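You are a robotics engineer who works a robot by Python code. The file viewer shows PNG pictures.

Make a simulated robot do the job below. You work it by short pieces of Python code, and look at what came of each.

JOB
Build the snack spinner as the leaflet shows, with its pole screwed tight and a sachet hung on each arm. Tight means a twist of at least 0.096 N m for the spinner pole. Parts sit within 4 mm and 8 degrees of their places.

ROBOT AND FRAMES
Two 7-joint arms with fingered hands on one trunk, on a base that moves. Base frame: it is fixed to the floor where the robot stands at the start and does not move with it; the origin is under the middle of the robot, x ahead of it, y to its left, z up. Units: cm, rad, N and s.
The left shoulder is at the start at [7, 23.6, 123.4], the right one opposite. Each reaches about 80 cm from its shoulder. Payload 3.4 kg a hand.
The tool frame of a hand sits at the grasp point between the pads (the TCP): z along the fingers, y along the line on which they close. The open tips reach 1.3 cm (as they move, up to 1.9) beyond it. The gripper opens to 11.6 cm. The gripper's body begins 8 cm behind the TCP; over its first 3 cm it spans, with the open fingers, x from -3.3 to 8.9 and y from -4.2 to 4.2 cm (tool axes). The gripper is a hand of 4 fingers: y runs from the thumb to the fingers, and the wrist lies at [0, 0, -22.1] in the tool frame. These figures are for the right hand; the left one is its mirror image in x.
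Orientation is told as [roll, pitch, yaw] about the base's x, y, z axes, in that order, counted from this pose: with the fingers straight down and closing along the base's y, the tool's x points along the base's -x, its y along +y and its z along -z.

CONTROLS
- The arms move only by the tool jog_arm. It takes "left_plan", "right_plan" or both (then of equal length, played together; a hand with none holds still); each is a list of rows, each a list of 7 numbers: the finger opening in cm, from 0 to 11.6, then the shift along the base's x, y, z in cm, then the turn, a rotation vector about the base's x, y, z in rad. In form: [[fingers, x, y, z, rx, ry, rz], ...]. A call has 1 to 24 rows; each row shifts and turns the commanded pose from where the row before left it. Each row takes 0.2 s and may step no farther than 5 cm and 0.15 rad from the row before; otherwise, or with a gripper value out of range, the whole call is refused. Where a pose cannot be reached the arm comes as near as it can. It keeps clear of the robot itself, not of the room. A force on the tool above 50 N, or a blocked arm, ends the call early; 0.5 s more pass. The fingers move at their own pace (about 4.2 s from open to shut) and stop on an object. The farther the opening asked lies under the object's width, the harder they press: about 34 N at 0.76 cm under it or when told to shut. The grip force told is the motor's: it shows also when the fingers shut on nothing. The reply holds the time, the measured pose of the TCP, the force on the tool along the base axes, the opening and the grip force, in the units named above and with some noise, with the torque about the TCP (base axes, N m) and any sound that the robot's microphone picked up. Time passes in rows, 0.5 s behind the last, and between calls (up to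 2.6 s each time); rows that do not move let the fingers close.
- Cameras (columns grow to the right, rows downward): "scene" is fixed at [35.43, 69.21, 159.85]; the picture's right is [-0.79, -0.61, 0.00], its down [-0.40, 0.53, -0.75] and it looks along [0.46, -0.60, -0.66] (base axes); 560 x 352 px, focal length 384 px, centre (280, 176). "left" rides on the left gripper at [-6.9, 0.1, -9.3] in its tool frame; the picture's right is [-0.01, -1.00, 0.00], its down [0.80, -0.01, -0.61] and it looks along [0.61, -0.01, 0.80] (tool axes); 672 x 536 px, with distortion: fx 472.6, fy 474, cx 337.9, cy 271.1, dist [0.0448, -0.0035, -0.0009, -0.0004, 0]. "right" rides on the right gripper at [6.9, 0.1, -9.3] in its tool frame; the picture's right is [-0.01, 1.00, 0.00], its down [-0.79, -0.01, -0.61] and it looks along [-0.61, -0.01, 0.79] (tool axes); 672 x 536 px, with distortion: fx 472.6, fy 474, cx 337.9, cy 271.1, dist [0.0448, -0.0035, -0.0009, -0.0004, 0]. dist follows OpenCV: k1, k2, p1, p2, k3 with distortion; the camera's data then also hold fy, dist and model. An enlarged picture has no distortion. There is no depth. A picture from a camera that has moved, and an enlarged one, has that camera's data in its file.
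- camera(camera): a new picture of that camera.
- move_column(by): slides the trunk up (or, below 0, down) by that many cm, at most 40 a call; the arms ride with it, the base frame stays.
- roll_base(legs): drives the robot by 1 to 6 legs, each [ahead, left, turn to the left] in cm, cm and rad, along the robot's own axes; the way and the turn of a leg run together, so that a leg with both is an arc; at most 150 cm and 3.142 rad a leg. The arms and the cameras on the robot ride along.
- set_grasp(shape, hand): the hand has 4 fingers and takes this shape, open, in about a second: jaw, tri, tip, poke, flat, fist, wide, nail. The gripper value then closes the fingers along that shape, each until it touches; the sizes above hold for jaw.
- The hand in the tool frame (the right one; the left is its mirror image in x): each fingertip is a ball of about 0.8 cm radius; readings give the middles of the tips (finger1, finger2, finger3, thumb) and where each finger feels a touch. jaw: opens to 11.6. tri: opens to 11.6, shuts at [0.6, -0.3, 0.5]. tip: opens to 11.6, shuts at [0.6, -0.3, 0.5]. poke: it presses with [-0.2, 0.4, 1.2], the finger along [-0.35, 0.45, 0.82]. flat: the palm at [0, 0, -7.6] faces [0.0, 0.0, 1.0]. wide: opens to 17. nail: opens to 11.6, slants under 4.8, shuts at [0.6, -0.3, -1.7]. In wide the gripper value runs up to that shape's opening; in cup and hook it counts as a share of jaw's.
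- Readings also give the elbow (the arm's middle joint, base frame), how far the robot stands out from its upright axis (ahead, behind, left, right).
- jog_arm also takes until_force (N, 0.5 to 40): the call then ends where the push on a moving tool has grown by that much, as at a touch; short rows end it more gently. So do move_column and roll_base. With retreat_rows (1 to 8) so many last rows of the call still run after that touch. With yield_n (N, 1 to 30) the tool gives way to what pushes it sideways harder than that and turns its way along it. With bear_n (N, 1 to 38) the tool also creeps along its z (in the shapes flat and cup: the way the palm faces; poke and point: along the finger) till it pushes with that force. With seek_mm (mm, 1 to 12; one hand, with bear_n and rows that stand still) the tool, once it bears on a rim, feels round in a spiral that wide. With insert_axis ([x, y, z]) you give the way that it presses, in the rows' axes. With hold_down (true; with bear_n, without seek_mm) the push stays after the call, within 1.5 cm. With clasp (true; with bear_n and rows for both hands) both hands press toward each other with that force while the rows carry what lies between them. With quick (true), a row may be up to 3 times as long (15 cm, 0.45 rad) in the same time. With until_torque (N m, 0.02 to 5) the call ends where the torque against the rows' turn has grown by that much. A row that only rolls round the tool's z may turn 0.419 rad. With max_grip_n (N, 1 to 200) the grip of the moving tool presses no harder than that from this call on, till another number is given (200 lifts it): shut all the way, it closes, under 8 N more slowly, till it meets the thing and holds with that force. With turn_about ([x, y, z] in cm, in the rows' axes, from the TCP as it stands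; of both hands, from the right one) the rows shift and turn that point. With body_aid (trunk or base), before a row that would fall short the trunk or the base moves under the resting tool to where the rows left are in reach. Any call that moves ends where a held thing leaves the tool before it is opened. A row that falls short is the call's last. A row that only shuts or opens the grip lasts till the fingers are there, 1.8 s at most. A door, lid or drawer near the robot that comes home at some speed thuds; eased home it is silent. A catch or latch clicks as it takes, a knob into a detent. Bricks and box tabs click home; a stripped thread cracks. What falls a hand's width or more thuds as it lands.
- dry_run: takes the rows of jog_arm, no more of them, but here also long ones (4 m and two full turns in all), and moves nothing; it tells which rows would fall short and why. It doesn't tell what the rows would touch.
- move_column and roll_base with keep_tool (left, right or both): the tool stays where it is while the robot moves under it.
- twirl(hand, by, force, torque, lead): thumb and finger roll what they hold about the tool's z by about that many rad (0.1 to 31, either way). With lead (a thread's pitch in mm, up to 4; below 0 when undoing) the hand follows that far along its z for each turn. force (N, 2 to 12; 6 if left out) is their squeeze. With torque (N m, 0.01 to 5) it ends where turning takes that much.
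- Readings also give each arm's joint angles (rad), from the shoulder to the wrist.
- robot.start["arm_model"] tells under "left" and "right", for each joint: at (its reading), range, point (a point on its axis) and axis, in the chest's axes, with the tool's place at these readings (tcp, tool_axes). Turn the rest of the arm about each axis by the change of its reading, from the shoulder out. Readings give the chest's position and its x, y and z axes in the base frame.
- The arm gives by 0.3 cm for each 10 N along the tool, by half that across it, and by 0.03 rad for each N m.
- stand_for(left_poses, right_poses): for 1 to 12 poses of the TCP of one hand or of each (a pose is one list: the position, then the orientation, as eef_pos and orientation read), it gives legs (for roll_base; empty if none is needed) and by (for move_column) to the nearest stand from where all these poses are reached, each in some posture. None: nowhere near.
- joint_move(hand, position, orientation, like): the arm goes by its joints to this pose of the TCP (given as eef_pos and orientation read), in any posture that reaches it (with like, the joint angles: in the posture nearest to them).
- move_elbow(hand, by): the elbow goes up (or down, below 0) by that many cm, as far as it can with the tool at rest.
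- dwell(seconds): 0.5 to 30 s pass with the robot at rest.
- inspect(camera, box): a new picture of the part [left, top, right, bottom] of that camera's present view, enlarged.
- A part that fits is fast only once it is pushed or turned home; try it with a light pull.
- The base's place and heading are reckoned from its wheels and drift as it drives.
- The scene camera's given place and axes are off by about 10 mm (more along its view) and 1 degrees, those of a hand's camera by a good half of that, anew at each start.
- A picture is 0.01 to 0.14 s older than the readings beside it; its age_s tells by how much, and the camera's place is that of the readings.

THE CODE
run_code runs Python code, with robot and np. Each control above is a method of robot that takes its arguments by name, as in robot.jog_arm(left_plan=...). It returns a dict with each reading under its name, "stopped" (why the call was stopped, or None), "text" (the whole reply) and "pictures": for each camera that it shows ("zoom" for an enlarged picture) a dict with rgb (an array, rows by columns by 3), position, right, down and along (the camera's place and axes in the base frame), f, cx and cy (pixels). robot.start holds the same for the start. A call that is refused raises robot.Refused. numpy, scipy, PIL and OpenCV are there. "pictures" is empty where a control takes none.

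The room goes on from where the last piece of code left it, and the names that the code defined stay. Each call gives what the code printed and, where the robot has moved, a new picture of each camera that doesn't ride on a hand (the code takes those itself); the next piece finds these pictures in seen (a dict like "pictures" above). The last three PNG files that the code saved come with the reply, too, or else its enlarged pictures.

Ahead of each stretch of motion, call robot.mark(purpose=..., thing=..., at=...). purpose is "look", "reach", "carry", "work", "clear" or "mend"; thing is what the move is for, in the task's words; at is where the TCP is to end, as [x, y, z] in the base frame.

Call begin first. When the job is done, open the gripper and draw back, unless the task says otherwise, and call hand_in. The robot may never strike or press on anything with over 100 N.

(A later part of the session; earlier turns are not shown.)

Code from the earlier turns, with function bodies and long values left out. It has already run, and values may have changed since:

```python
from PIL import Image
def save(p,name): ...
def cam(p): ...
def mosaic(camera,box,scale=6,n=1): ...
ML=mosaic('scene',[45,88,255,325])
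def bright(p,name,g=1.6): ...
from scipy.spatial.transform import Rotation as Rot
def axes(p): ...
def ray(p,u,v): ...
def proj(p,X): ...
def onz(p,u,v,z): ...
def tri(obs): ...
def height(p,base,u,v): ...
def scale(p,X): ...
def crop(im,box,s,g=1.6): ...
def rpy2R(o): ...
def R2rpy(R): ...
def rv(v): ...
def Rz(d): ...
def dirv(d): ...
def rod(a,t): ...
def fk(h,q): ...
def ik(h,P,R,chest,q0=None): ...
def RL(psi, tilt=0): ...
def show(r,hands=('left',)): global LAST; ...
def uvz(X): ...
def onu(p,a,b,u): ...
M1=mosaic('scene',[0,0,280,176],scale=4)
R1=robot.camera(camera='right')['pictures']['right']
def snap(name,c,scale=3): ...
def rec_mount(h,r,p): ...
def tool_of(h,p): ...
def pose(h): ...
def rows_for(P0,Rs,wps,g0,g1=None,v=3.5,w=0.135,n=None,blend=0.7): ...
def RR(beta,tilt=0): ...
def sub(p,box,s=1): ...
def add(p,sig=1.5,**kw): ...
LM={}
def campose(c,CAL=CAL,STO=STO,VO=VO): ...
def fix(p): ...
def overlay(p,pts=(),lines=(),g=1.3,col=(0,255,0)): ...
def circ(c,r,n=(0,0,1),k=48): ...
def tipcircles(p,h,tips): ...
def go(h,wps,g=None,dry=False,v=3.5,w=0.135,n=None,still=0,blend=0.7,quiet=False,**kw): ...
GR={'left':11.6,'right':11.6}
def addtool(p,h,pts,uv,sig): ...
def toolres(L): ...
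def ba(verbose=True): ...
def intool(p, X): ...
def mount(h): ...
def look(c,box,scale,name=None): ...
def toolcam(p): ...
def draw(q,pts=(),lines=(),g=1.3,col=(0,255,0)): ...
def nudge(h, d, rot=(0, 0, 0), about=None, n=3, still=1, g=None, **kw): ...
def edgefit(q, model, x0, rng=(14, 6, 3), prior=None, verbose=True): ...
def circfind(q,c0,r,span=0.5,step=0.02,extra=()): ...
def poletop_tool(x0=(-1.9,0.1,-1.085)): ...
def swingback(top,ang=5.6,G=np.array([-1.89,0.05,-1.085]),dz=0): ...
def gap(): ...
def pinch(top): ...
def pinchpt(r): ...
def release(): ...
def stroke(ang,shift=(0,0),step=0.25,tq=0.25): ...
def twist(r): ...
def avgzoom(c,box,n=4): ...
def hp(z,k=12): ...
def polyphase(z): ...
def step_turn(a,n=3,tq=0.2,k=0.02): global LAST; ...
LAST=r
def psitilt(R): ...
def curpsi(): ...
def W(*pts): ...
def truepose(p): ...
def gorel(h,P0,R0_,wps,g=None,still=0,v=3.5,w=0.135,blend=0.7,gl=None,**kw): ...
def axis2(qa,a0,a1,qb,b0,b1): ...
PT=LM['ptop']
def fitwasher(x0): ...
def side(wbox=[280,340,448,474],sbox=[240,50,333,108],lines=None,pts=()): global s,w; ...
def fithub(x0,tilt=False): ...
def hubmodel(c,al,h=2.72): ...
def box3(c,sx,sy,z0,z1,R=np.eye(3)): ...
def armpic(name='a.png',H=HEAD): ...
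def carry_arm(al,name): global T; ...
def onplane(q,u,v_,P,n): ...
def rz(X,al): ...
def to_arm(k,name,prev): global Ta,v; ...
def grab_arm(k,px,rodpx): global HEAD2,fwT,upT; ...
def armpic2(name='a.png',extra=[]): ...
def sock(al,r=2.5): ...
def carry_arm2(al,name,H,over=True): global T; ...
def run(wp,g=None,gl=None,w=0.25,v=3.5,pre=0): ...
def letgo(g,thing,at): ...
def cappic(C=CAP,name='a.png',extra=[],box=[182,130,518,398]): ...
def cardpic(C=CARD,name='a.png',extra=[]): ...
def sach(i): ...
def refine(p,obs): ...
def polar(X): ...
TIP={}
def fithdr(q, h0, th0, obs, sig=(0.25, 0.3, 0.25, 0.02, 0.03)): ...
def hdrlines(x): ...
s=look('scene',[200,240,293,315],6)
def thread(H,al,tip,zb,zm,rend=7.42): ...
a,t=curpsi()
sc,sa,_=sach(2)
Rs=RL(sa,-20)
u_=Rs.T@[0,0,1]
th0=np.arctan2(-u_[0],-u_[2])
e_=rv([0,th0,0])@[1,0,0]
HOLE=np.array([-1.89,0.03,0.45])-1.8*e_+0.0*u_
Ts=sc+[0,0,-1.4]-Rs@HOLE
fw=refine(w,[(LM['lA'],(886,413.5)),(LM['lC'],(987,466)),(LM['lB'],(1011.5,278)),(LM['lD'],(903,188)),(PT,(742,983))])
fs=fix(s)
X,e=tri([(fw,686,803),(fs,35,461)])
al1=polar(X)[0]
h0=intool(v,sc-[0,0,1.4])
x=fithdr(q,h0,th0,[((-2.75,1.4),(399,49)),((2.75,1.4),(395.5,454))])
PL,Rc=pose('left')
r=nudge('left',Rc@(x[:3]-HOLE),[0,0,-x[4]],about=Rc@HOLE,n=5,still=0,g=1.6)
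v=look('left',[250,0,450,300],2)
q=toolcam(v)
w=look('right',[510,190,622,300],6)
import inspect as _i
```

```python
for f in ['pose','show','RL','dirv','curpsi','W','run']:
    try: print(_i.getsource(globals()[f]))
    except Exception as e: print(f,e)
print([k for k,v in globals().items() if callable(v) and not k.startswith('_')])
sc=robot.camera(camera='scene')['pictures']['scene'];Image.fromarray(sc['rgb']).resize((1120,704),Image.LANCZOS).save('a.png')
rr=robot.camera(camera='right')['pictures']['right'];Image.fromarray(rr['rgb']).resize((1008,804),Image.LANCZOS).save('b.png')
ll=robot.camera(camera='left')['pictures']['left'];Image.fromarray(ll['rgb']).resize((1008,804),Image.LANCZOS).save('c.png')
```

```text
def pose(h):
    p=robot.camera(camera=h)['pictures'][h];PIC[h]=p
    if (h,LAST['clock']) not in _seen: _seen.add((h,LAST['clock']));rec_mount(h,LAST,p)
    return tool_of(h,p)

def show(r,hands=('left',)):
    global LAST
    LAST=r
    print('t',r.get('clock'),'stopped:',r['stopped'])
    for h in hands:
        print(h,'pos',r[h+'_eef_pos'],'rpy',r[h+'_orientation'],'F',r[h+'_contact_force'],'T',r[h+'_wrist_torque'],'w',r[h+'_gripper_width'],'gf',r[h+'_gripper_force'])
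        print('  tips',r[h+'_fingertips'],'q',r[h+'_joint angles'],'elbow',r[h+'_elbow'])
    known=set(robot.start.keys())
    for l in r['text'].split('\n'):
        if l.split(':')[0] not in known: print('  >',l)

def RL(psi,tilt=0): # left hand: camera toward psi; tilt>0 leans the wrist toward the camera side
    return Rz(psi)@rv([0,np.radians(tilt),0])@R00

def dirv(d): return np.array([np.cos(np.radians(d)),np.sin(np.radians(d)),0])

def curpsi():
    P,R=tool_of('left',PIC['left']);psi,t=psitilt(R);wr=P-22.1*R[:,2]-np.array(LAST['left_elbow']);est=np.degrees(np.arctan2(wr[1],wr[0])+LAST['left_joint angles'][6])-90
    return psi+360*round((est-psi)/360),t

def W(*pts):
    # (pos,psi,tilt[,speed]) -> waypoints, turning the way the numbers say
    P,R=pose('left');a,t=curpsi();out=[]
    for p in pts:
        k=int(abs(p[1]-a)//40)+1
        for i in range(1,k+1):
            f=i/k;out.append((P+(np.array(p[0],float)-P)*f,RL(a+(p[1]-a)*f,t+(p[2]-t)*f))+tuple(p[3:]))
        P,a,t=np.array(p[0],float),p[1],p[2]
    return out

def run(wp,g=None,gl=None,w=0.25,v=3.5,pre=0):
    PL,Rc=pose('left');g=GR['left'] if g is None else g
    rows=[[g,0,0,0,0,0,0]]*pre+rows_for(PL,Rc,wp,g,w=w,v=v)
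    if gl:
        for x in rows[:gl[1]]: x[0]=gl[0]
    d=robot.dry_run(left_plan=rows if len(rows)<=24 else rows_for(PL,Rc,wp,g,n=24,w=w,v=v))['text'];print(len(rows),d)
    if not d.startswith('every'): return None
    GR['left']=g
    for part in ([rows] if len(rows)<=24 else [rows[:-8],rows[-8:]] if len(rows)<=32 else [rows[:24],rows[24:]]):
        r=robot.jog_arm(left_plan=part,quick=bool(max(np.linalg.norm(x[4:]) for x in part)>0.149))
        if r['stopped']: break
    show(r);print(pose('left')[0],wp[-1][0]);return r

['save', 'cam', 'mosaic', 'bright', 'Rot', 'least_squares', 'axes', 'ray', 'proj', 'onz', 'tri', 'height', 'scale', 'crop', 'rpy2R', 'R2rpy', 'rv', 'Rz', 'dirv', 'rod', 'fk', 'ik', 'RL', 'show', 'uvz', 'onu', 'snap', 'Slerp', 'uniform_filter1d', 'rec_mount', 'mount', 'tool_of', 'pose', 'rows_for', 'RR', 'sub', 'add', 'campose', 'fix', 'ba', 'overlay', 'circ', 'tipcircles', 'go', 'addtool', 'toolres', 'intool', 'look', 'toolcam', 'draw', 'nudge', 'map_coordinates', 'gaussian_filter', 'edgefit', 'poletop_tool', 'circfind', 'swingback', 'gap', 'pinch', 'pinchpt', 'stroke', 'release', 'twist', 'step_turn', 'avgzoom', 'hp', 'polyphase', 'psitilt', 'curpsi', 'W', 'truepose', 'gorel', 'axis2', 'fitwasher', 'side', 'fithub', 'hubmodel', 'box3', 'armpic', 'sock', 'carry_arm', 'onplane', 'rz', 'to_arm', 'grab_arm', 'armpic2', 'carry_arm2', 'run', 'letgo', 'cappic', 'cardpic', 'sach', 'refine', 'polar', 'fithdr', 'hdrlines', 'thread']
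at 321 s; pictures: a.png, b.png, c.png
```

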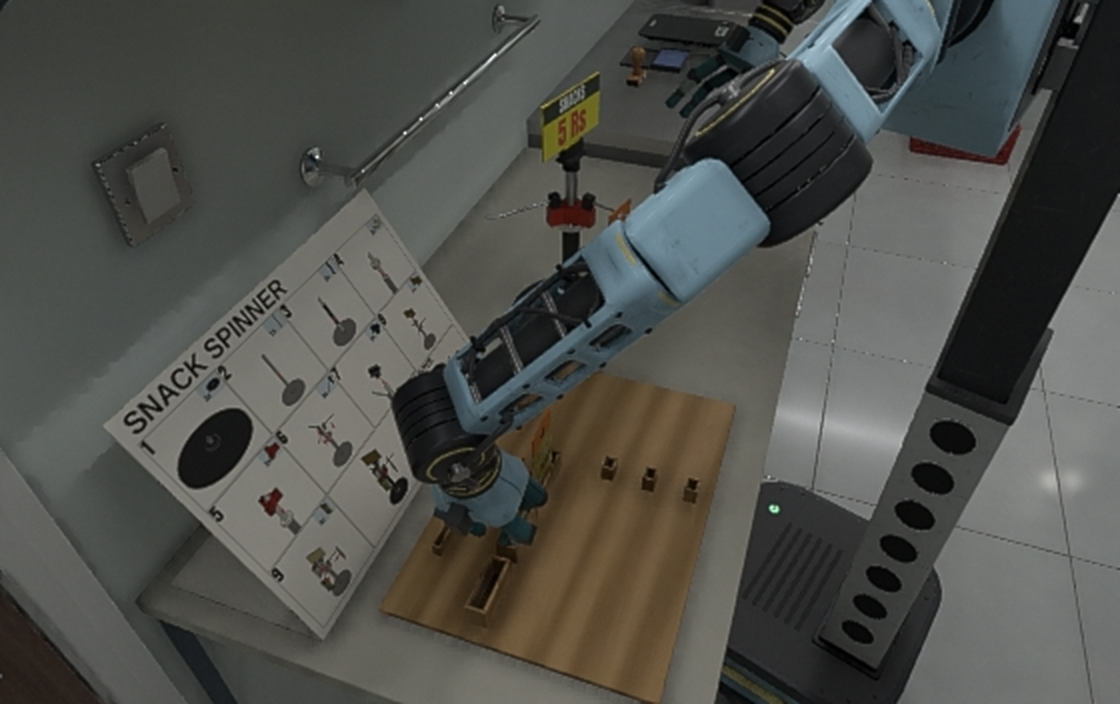

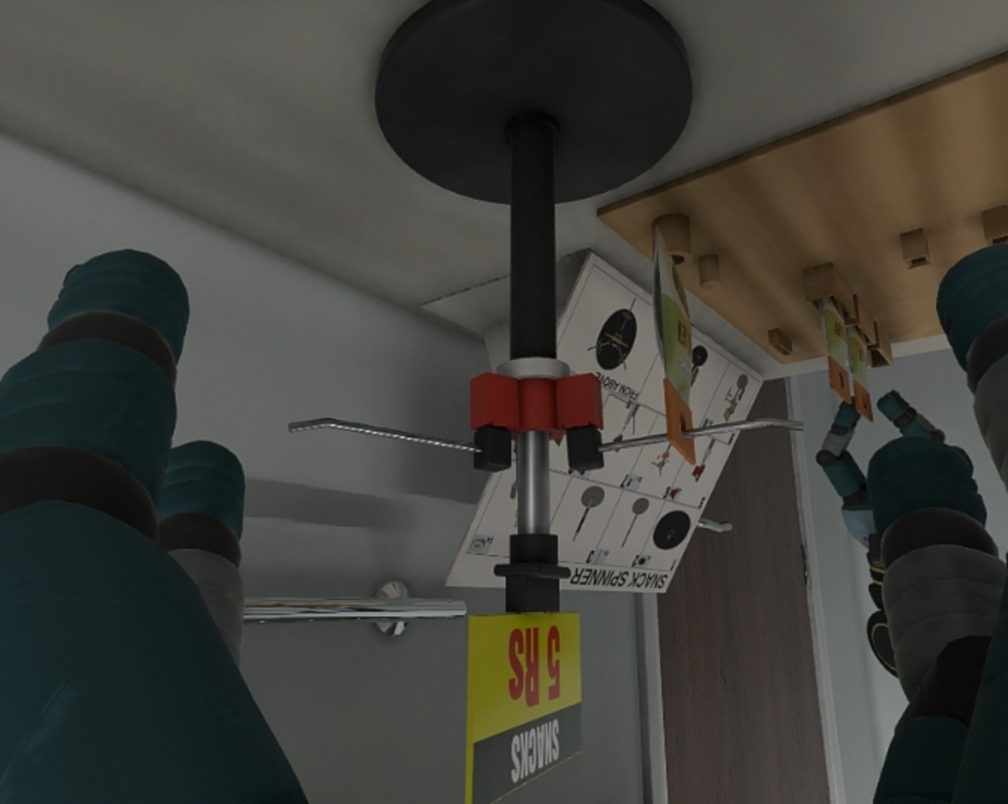

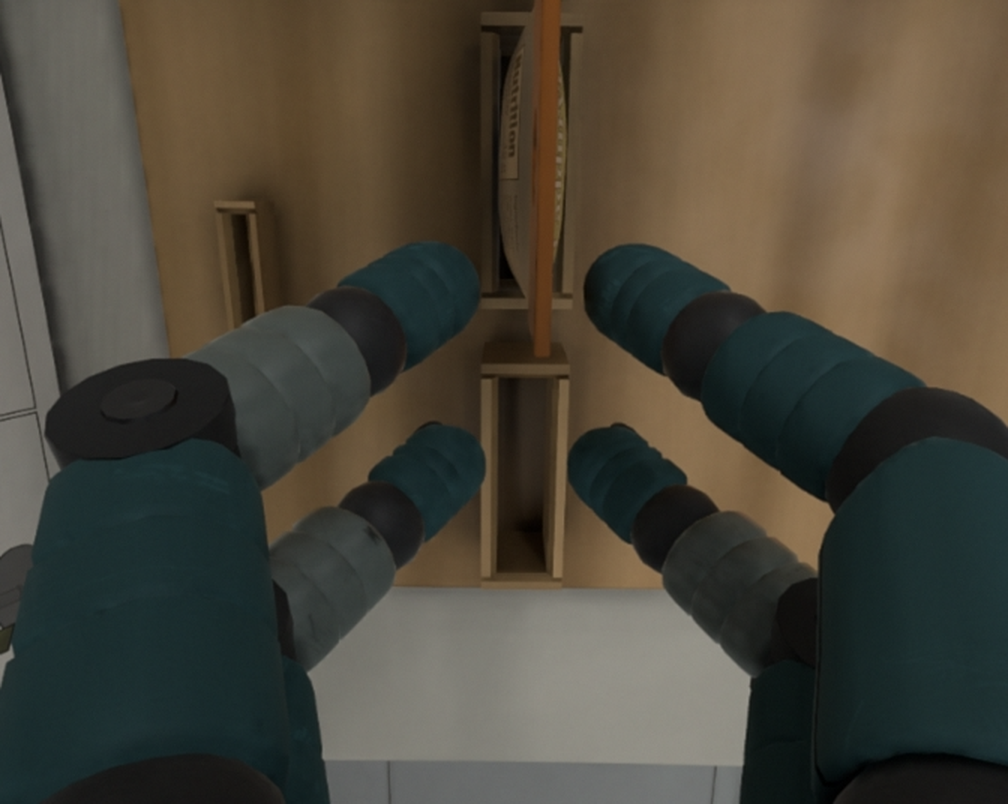

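```python
PL,Rc=pose('left');d=Rc@np.array([-0.12,-0.15,0])
robot.mark(purpose='reach',thing='sachet',at=[float(x) for x in PL+d])
r=robot.jog_arm(left_plan=[[0.8]+d.tolist()+[0,0,0],[0,0,0,0,0,0,0],[0,0,0,0,0,0,0]],max_grip_n=14);GR['left']=0;show(r)
PL,Rc=pose('left');print(PL,PL+Rc@HOLE)
z=avgzoom('left',[230,0,480,300]);q=toolcam(z);draw(q,pts=[HOLE],lines=hdrlines(np.r_[HOLE,th0,0]),g=1.6).save('a.png')
```

```text
t 322.2 stopped: None
left pos [69.24, 34.12, 95.98] rpy [0.0, -0.355, -1.271] F [0.3, 0.6, -0.4] T [-0.02, 0.0, 0.0] w 0.0 gf 13.7
  tips [[-1.93, 0.73, 0.4], [1.92, 0.53, 0.32], [1.91, -0.6, 0.37], [-1.91, -0.62, 0.41]] q [1.524, 1.726, -2.349, 1.124, 2.382, -1.044, -0.686] elbow [51.48, 22.81, 136.29]
  > left_mean force: [0.06, 0.01, 0.07]
  > left_touch: [[-1.87, 0.2, 0.47], -, -, [-1.91, -0.16, 0.36]]
  > right_mean force: [-0.23, -0.16, -0.12]
  > left joints allow a turn about the tool's z of: [2.443, -3.665]
  > stops so far: 1
[69.205 33.918 95.878] [70.335 30.364 96.113]
at 322 s; pictures: scene, a.png
```

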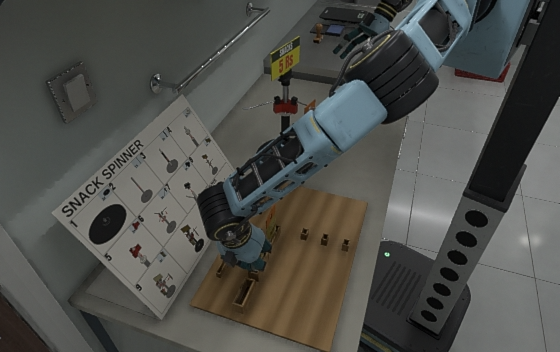

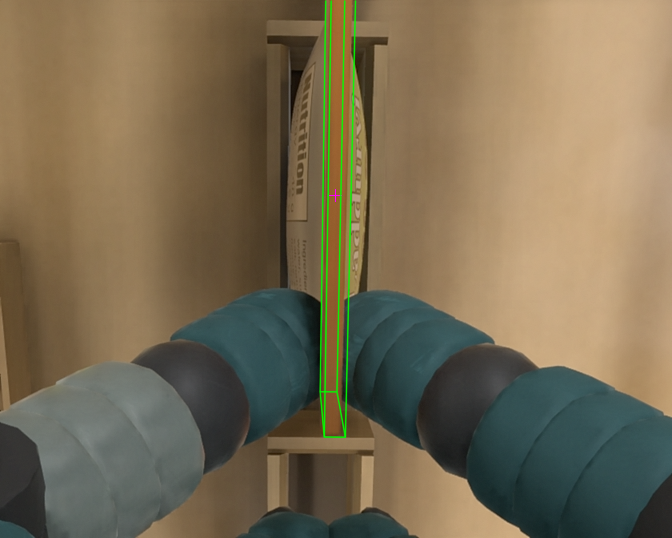

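```python
def HW(h,psi,t,*sp): return (np.array(h,float)-RL(psi,t)@HOLE,psi,t)+tuple(sp)
def railgap(P,R):
    pts=[[x,y,z] for x in (-3.3,3.3) for y in (-4.2,4.2) for z in np.arange(-12,-6.9,0.5)]+[[x,y,z] for x in (-3,3) for y in (-5.3,5.3) for z in (-5,-4,-3)]
    X=np.array([uvz(P+R@p) for p in np.array(pts,float)]);return (np.hypot(X[:,0]-103.3,X[:,2]-114.5)-1).min()
PL,Rc=pose('left');H0=PL+Rc@HOLE
pre=TIP[1]+1.3*dirv(al1)
pts=[HW(H0+[0,0,4.3],-73,-20,1.2),HW([78,28,105],-105,-17),HW([85,16.5,108],-160,-11),HW([92.5,8.6,107.5],-200,-6,2.5),HW(pre,-205,-5,1.2)]
wp=W(*pts)
print([round(railgap(p[0],p[1]),1) for p in wp])
robot.mark(purpose='carry',thing='sachet',at=[float(x) for x in HW(np.r_[PT[:2],106.0]+7.42*dirv(al1),-205,-20)[0]])
r=run(wp,g=0)
if r:
    PL,Rc=pose('left');H=PL+Rc@HOLE;print(H,rz(H,al1),rz(TIP[1],al1))
    side([170,130,560,400],[215,70,343,160],pts=[H,TIP[1]])
    z=avgzoom('left',[140,0,540,320]);overlay(z,pts=[H,TIP[1]],g=1.6).save('a.png')
```

```text
[np.float64(21.9), np.float64(10.3), np.float64(8.1), np.float64(7.8), np.float64(5.3), np.float64(3.0), np.float64(1.0)]
22 every row is in reach
left fingertips at the last pose, as now bent (base frame): [[96.7, 5.0, 107.4], [100.2, 3.6, 107.2], [100.7, 4.5, 107.2], [97.3, 6.2, 107.4]]
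t 327.8 stopped: None
left pos [98.62, 4.86, 107.56] rpy [0.005, -0.081, 2.703] F [-0.4, 0.7, 0.0] T [-0.01, 0.01, -0.01] w 0.0 gf 14.2
  tips [[-1.93, 0.73, 0.4], [1.92, 0.53, 0.32], [1.91, -0.6, 0.37], [-1.91, -0.62, 0.41]] q [1.56, 0.92, -1.798, 1.405, 1.613, -1.417, -1.522] elbow [72.51, 15.47, 136.74]
  > left_touch: [[-1.94, 0.16, 0.44], -, -, [-1.84, -0.12, 0.33]]
  > left joints allow a turn about the tool's z of: [1.396, -4.538]
  > stops so far: 1
[ 98.86    4.938 107.731] [ 98.885   4.832 107.653]
[ 95.533   6.453 106.958] [ 13.89   0.06 106.96] [ 12.51   0.   106.9 ]
at 328 s; pictures: scene, b.png, c.png, a.png
```

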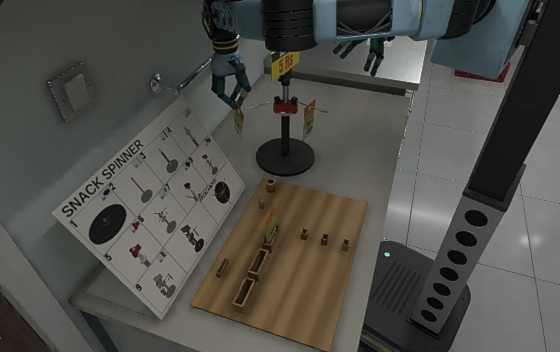

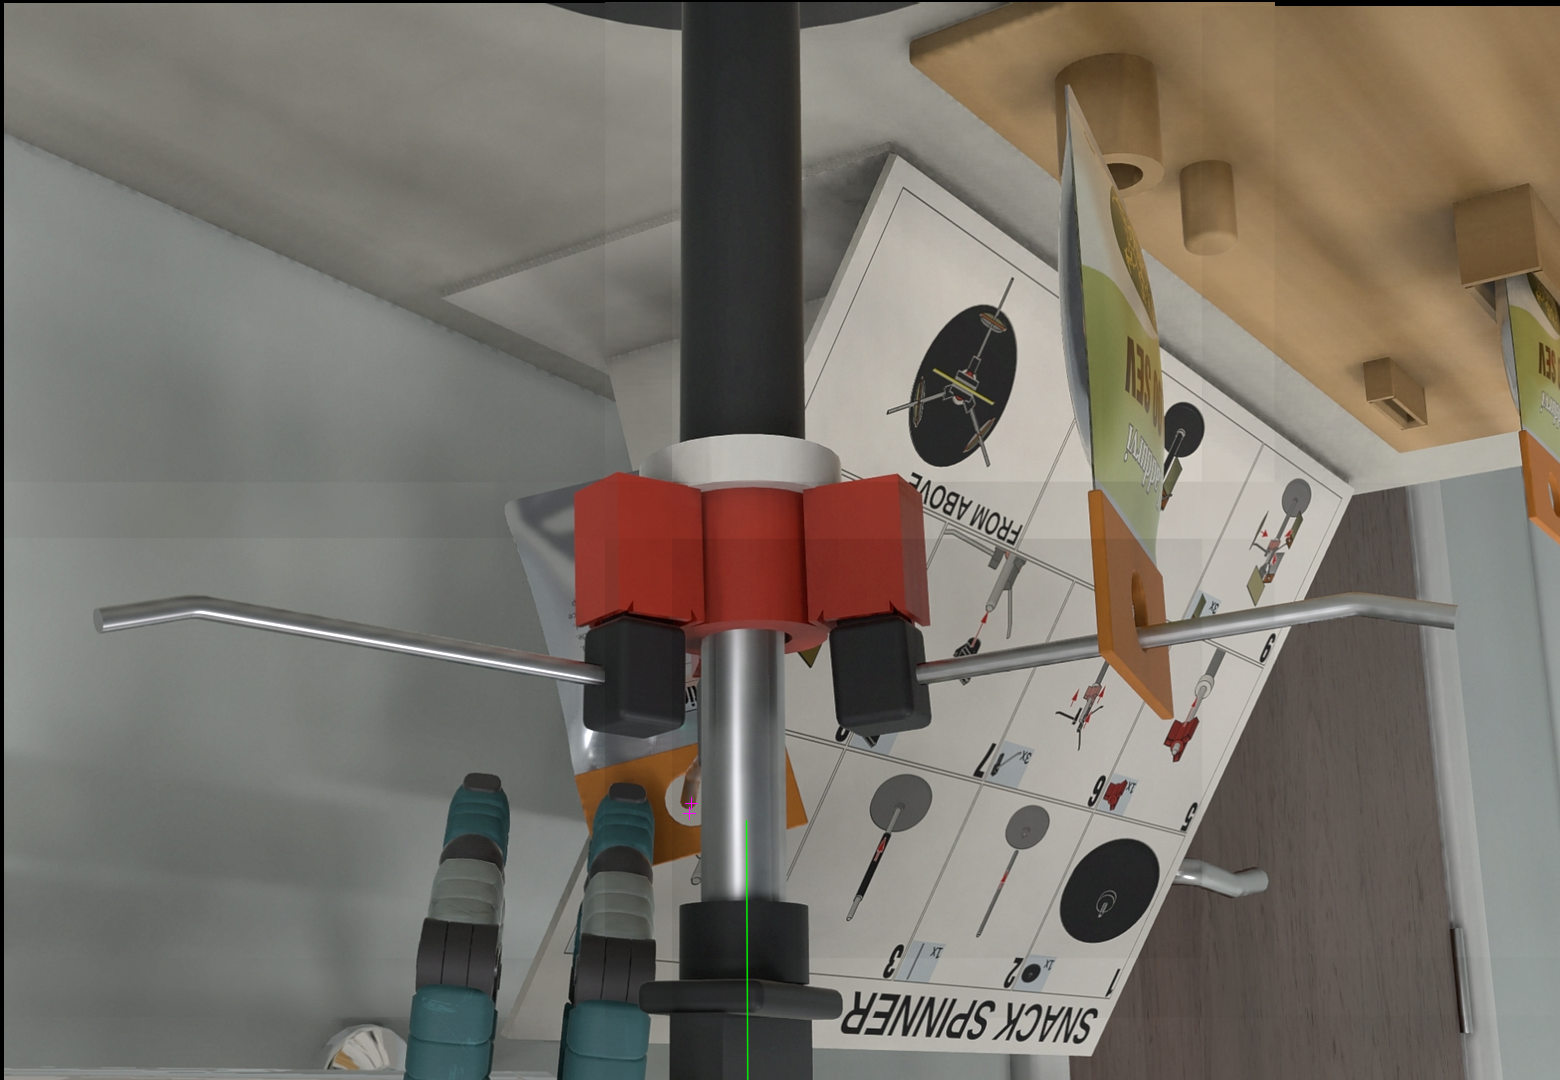

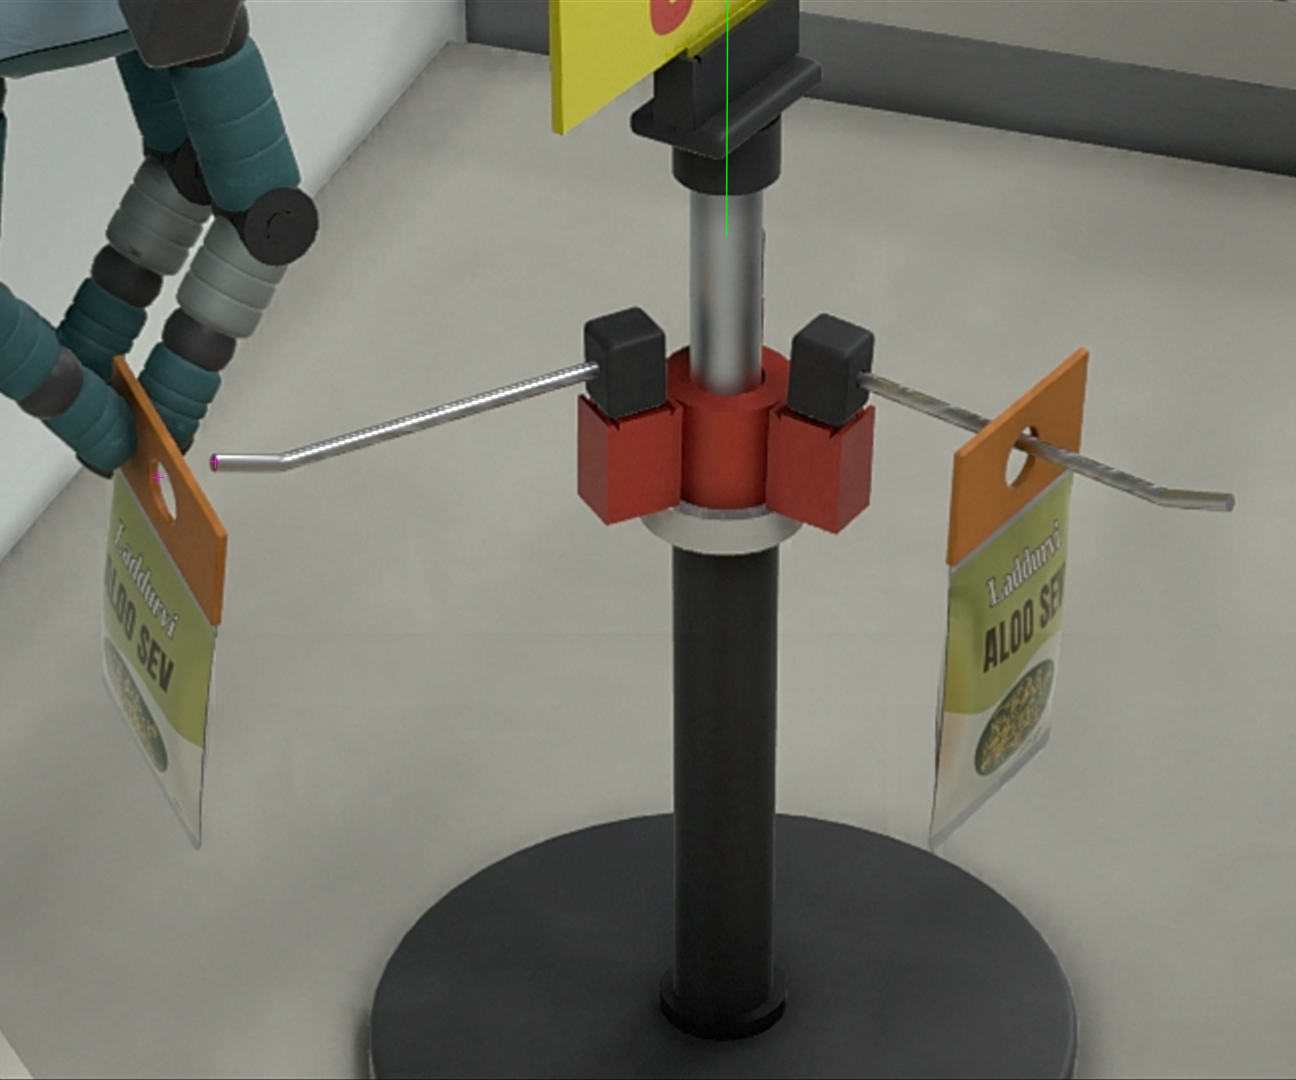

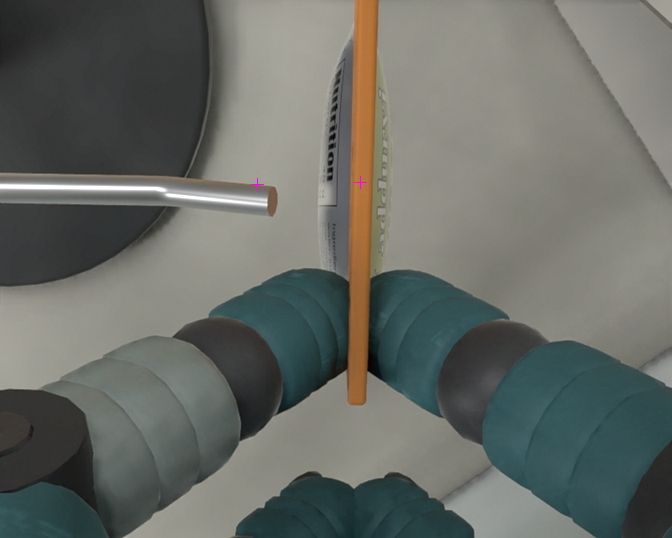

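```python
wf=fix(w);sf=fix(s);zf=fix(z)
Hm,e=tri([(wf,694,798),(sf,163,488)]);print('hole',rz(Hm,al1),e)
Tm,e=tri([(wf,689,805),(sf,214,462)]);print('tip',rz(Tm,al1),e)
T3,e=tri([(wf,689,805),(sf,214,462),(zf,272,201)]);print('tip3',rz(T3,al1),e)
n_=dirv(al1+90)
for px in [(285,461),(440,415),(595,370)]: print(rz(onplane(sf,*px,Tm,n_),al1))
for px,zz in [((272,201),106.9),((168,192),106.38),((0,188),106.45)]: print('L',rz(onz(zf,*px,zz),al1))
print(rz(H,al1))
a=avgzoom('right',[300,295,390,367]);overlay(a,pts=[Hm,Tm],g=1.6).save('a.png')
```

```text
hole [ 13.78   0.16 106.63] [0.057, 0.057]
tip [ 12.54  -0.02 106.91] [0.039, 0.039]
tip3 [ 12.61  -0.09 106.91] [0.058, 0.121, 0.152]
[ 10.88  -0.02 106.41]
[  7.14  -0.02 106.47]
[  3.3   -0.02 106.5 ]
L [ 12.7   -0.22 106.9 ]
L [ 11.18  -0.25 106.38]
L [  8.83  -0.2  106.45]
[ 13.89   0.06 106.96]
at 328 s; pictures: a.png
```

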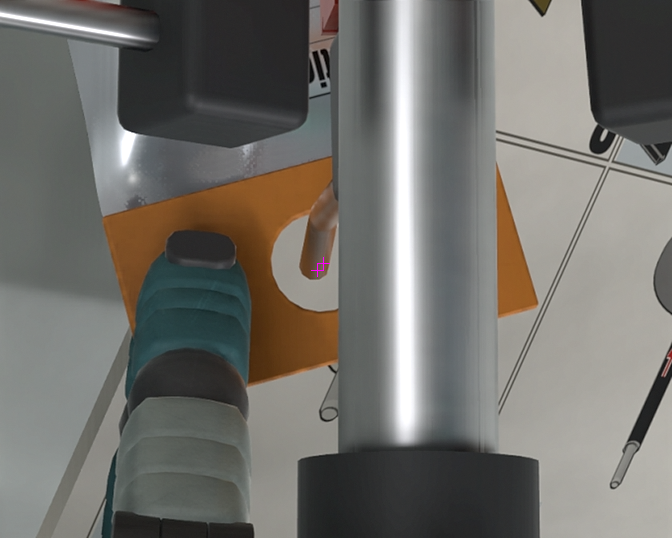

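```python
def thread2(H,al,tip,zb,zm,Rend,rend=7.42):
    PL,Rc=pose('left')
    P=lambda r_,z:np.r_[PT[:2],z]+r_*dirv(al)
    pts=[np.array(H),P(13.2,tip[2]-0.02),P(12.5,tip[2]-0.06),P(11.0,zb+0.04),P(rend+0.5,zm-0.05),P(rend,zm-0.25),P(rend,zm-0.44)];rows=[];rr=[]
    for a,b in zip(pts,pts[1:]):
        k=int(np.ceil(np.linalg.norm(b-a)/0.48))
        for i in range(k): rows.append([0]+((b-a)/k).tolist()+[0,0,0]);rr.append(rz(a+(b-a)*(i+1)/k,al)[0])
    rot=Rot.from_matrix(Rend@Rc.T).as_rotvec();f=np.r_[0,np.clip((12.9-np.array(rr))/(12.9-8.8),0,1)]
    for x,df in zip(rows,np.diff(f)): x[4:]=(rot*df).tolist()
    r=robot.jog_arm(left_plan=rows,until_force=3,turn_about=[float(x) for x in H-PL]);show(r);print(pose('left')[0]);return r
PL,Rc=pose('left');HOLE2=Rc.T@(Hm-PL);print(HOLE2)
r=thread2(Hm,al1-0.2,Tm,106.41,106.47,RL(-205,-20))
PL,Rc=pose('left');H=PL+Rc@HOLE2;print(rz(H,al1))
side([170,130,560,400],[215,70,343,160],pts=[H])
z=avgzoom('left',[140,0,540,320]);overlay(z,pts=[H],g=1.6).save('a.png')
```

```text
[-3.648  0.137  1.399]
t 331.9 stopped: None
left pos [96.3, -1.09, 106.0] rpy [0.001, -0.359, 2.71] F [0.9, -0.3, -0.6] T [0.0, 0.0, -0.01] w 0.0 gf 14.2
  tips [[-1.93, 0.73, 0.4], [1.92, 0.53, 0.32], [1.91, -0.6, 0.37], [-1.91, -0.62, 0.41]] q [1.506, 0.646, -1.815, 1.234, 1.67, -1.637, -1.417] elbow [77.57, 9.56, 135.26]
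  > left_touch: [[-1.91, 0.16, 0.43], -, -, [-1.83, -0.16, 0.32]]
  > left joints allow a turn about the tool's z of: [1.571, -4.363]
  > stops so far: 1
[ 96.446  -0.91  106.082]
[  7.45   0.03 106.05]
at 332 s; pictures: scene, b.png, c.png, a.png
```

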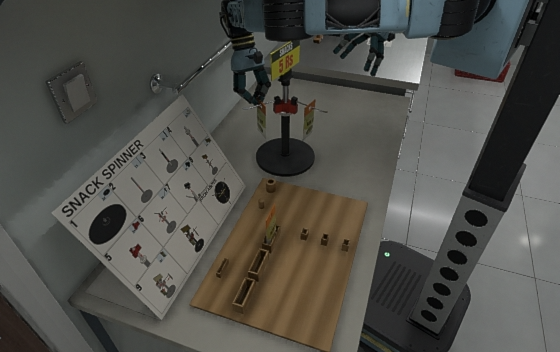

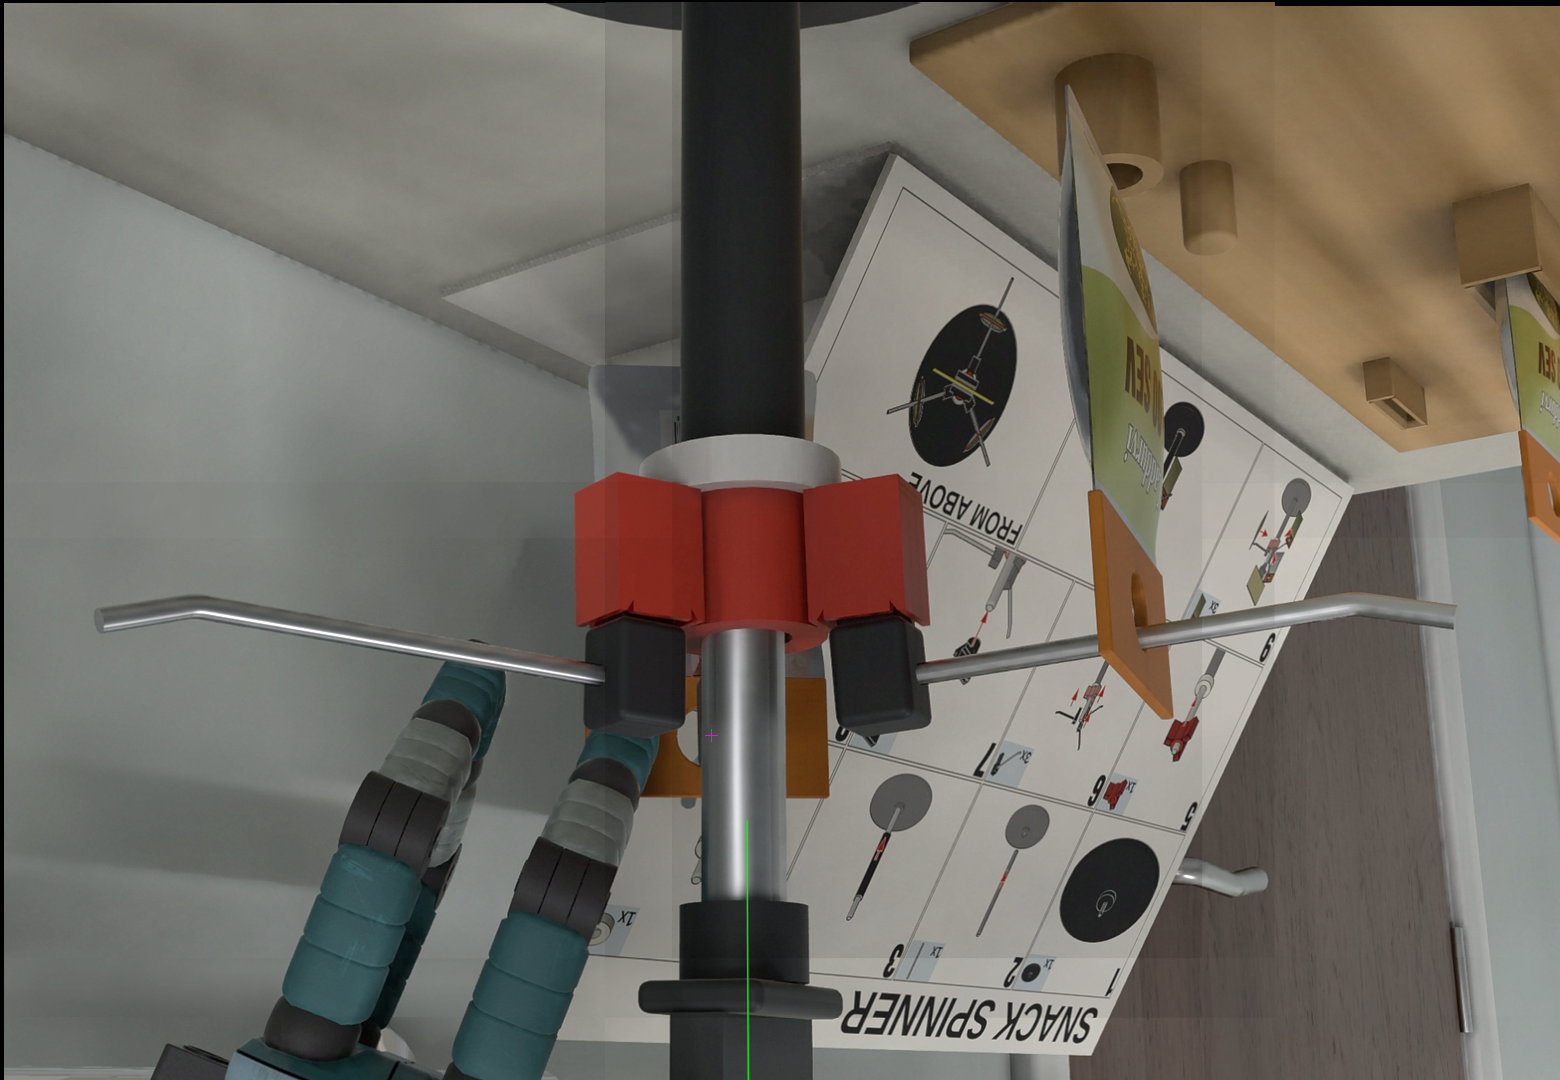

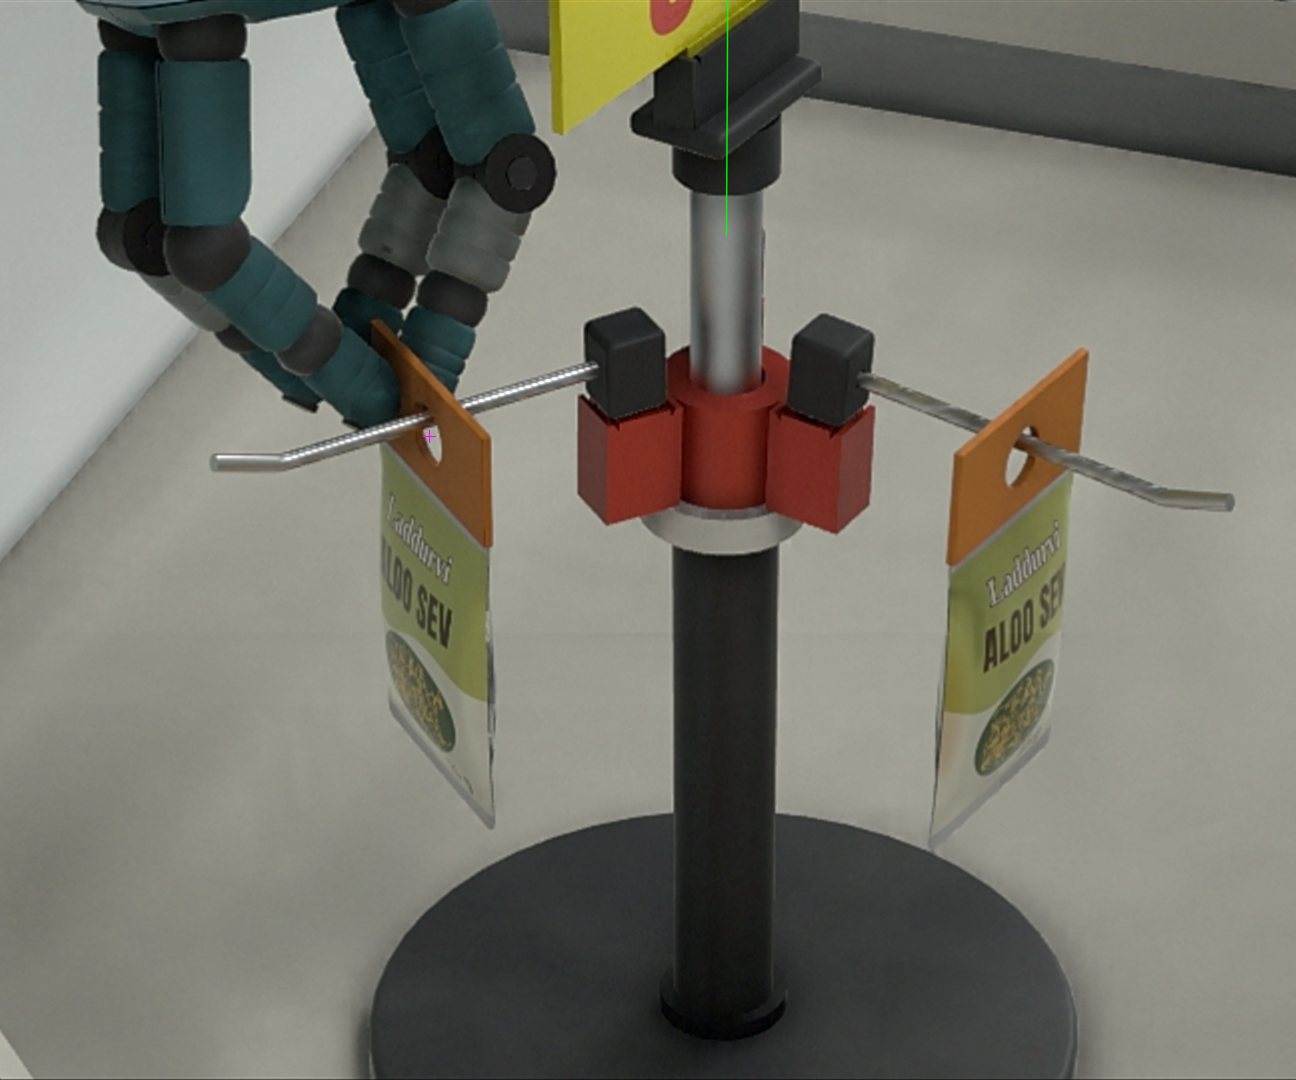

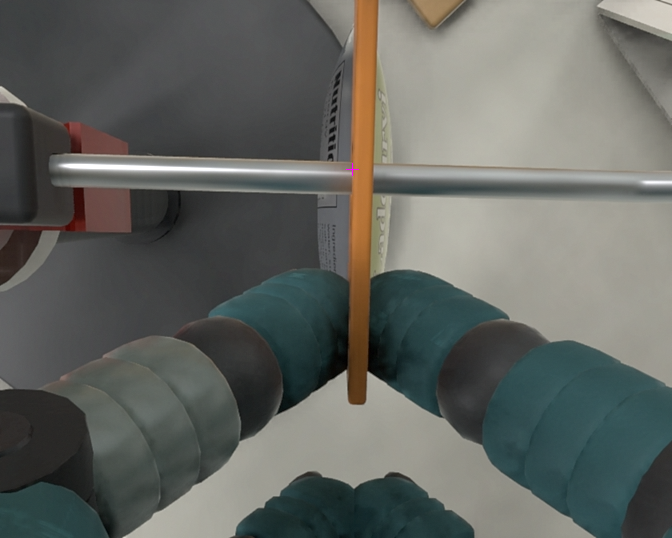

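```python
PL,Rc=letgo(1.7,'sachet',PL+[0,0,4])
side([170,130,560,400],[215,70,343,160])
z=avgzoom('left',[140,0,540,320]);overlay(z,g=1.6).save('a.png')
print(sach(1),sach(2))
```

```text
t 332.9 stopped: None
left pos [96.31, -1.09, 106.01] rpy [0.002, -0.354, 2.708] F [0.5, 0.1, 0.5] T [0.03, 0.03, 0.03] w 1.69 gf 0.1
  tips [[-1.92, 1.6, 0.3], [1.92, 1.55, 0.34], [1.9, -1.47, 0.4], [-1.97, -1.66, 0.38]] q [1.506, 0.646, -1.815, 1.234, 1.67, -1.637, -1.417] elbow [77.57, 9.56, 135.26]
  > left_mean force: [0.25, 0.16, 0.12]
  > right_mean force: [0.25, 0.11, -0.02]
  > left joints allow a turn about the tool's z of: [1.571, -4.363]
  > stops so far: 1
(array([72.806, 22.439, 97.249]), np.float64(-72.9294790708616), np.float64(5.444593289642608)) (array([70.45 , 30.022, 97.282]), np.float64(-73.1650727850107), np.float64(5.470292440969827))
at 334 s; pictures: scene, b.png, c.png, a.png
```

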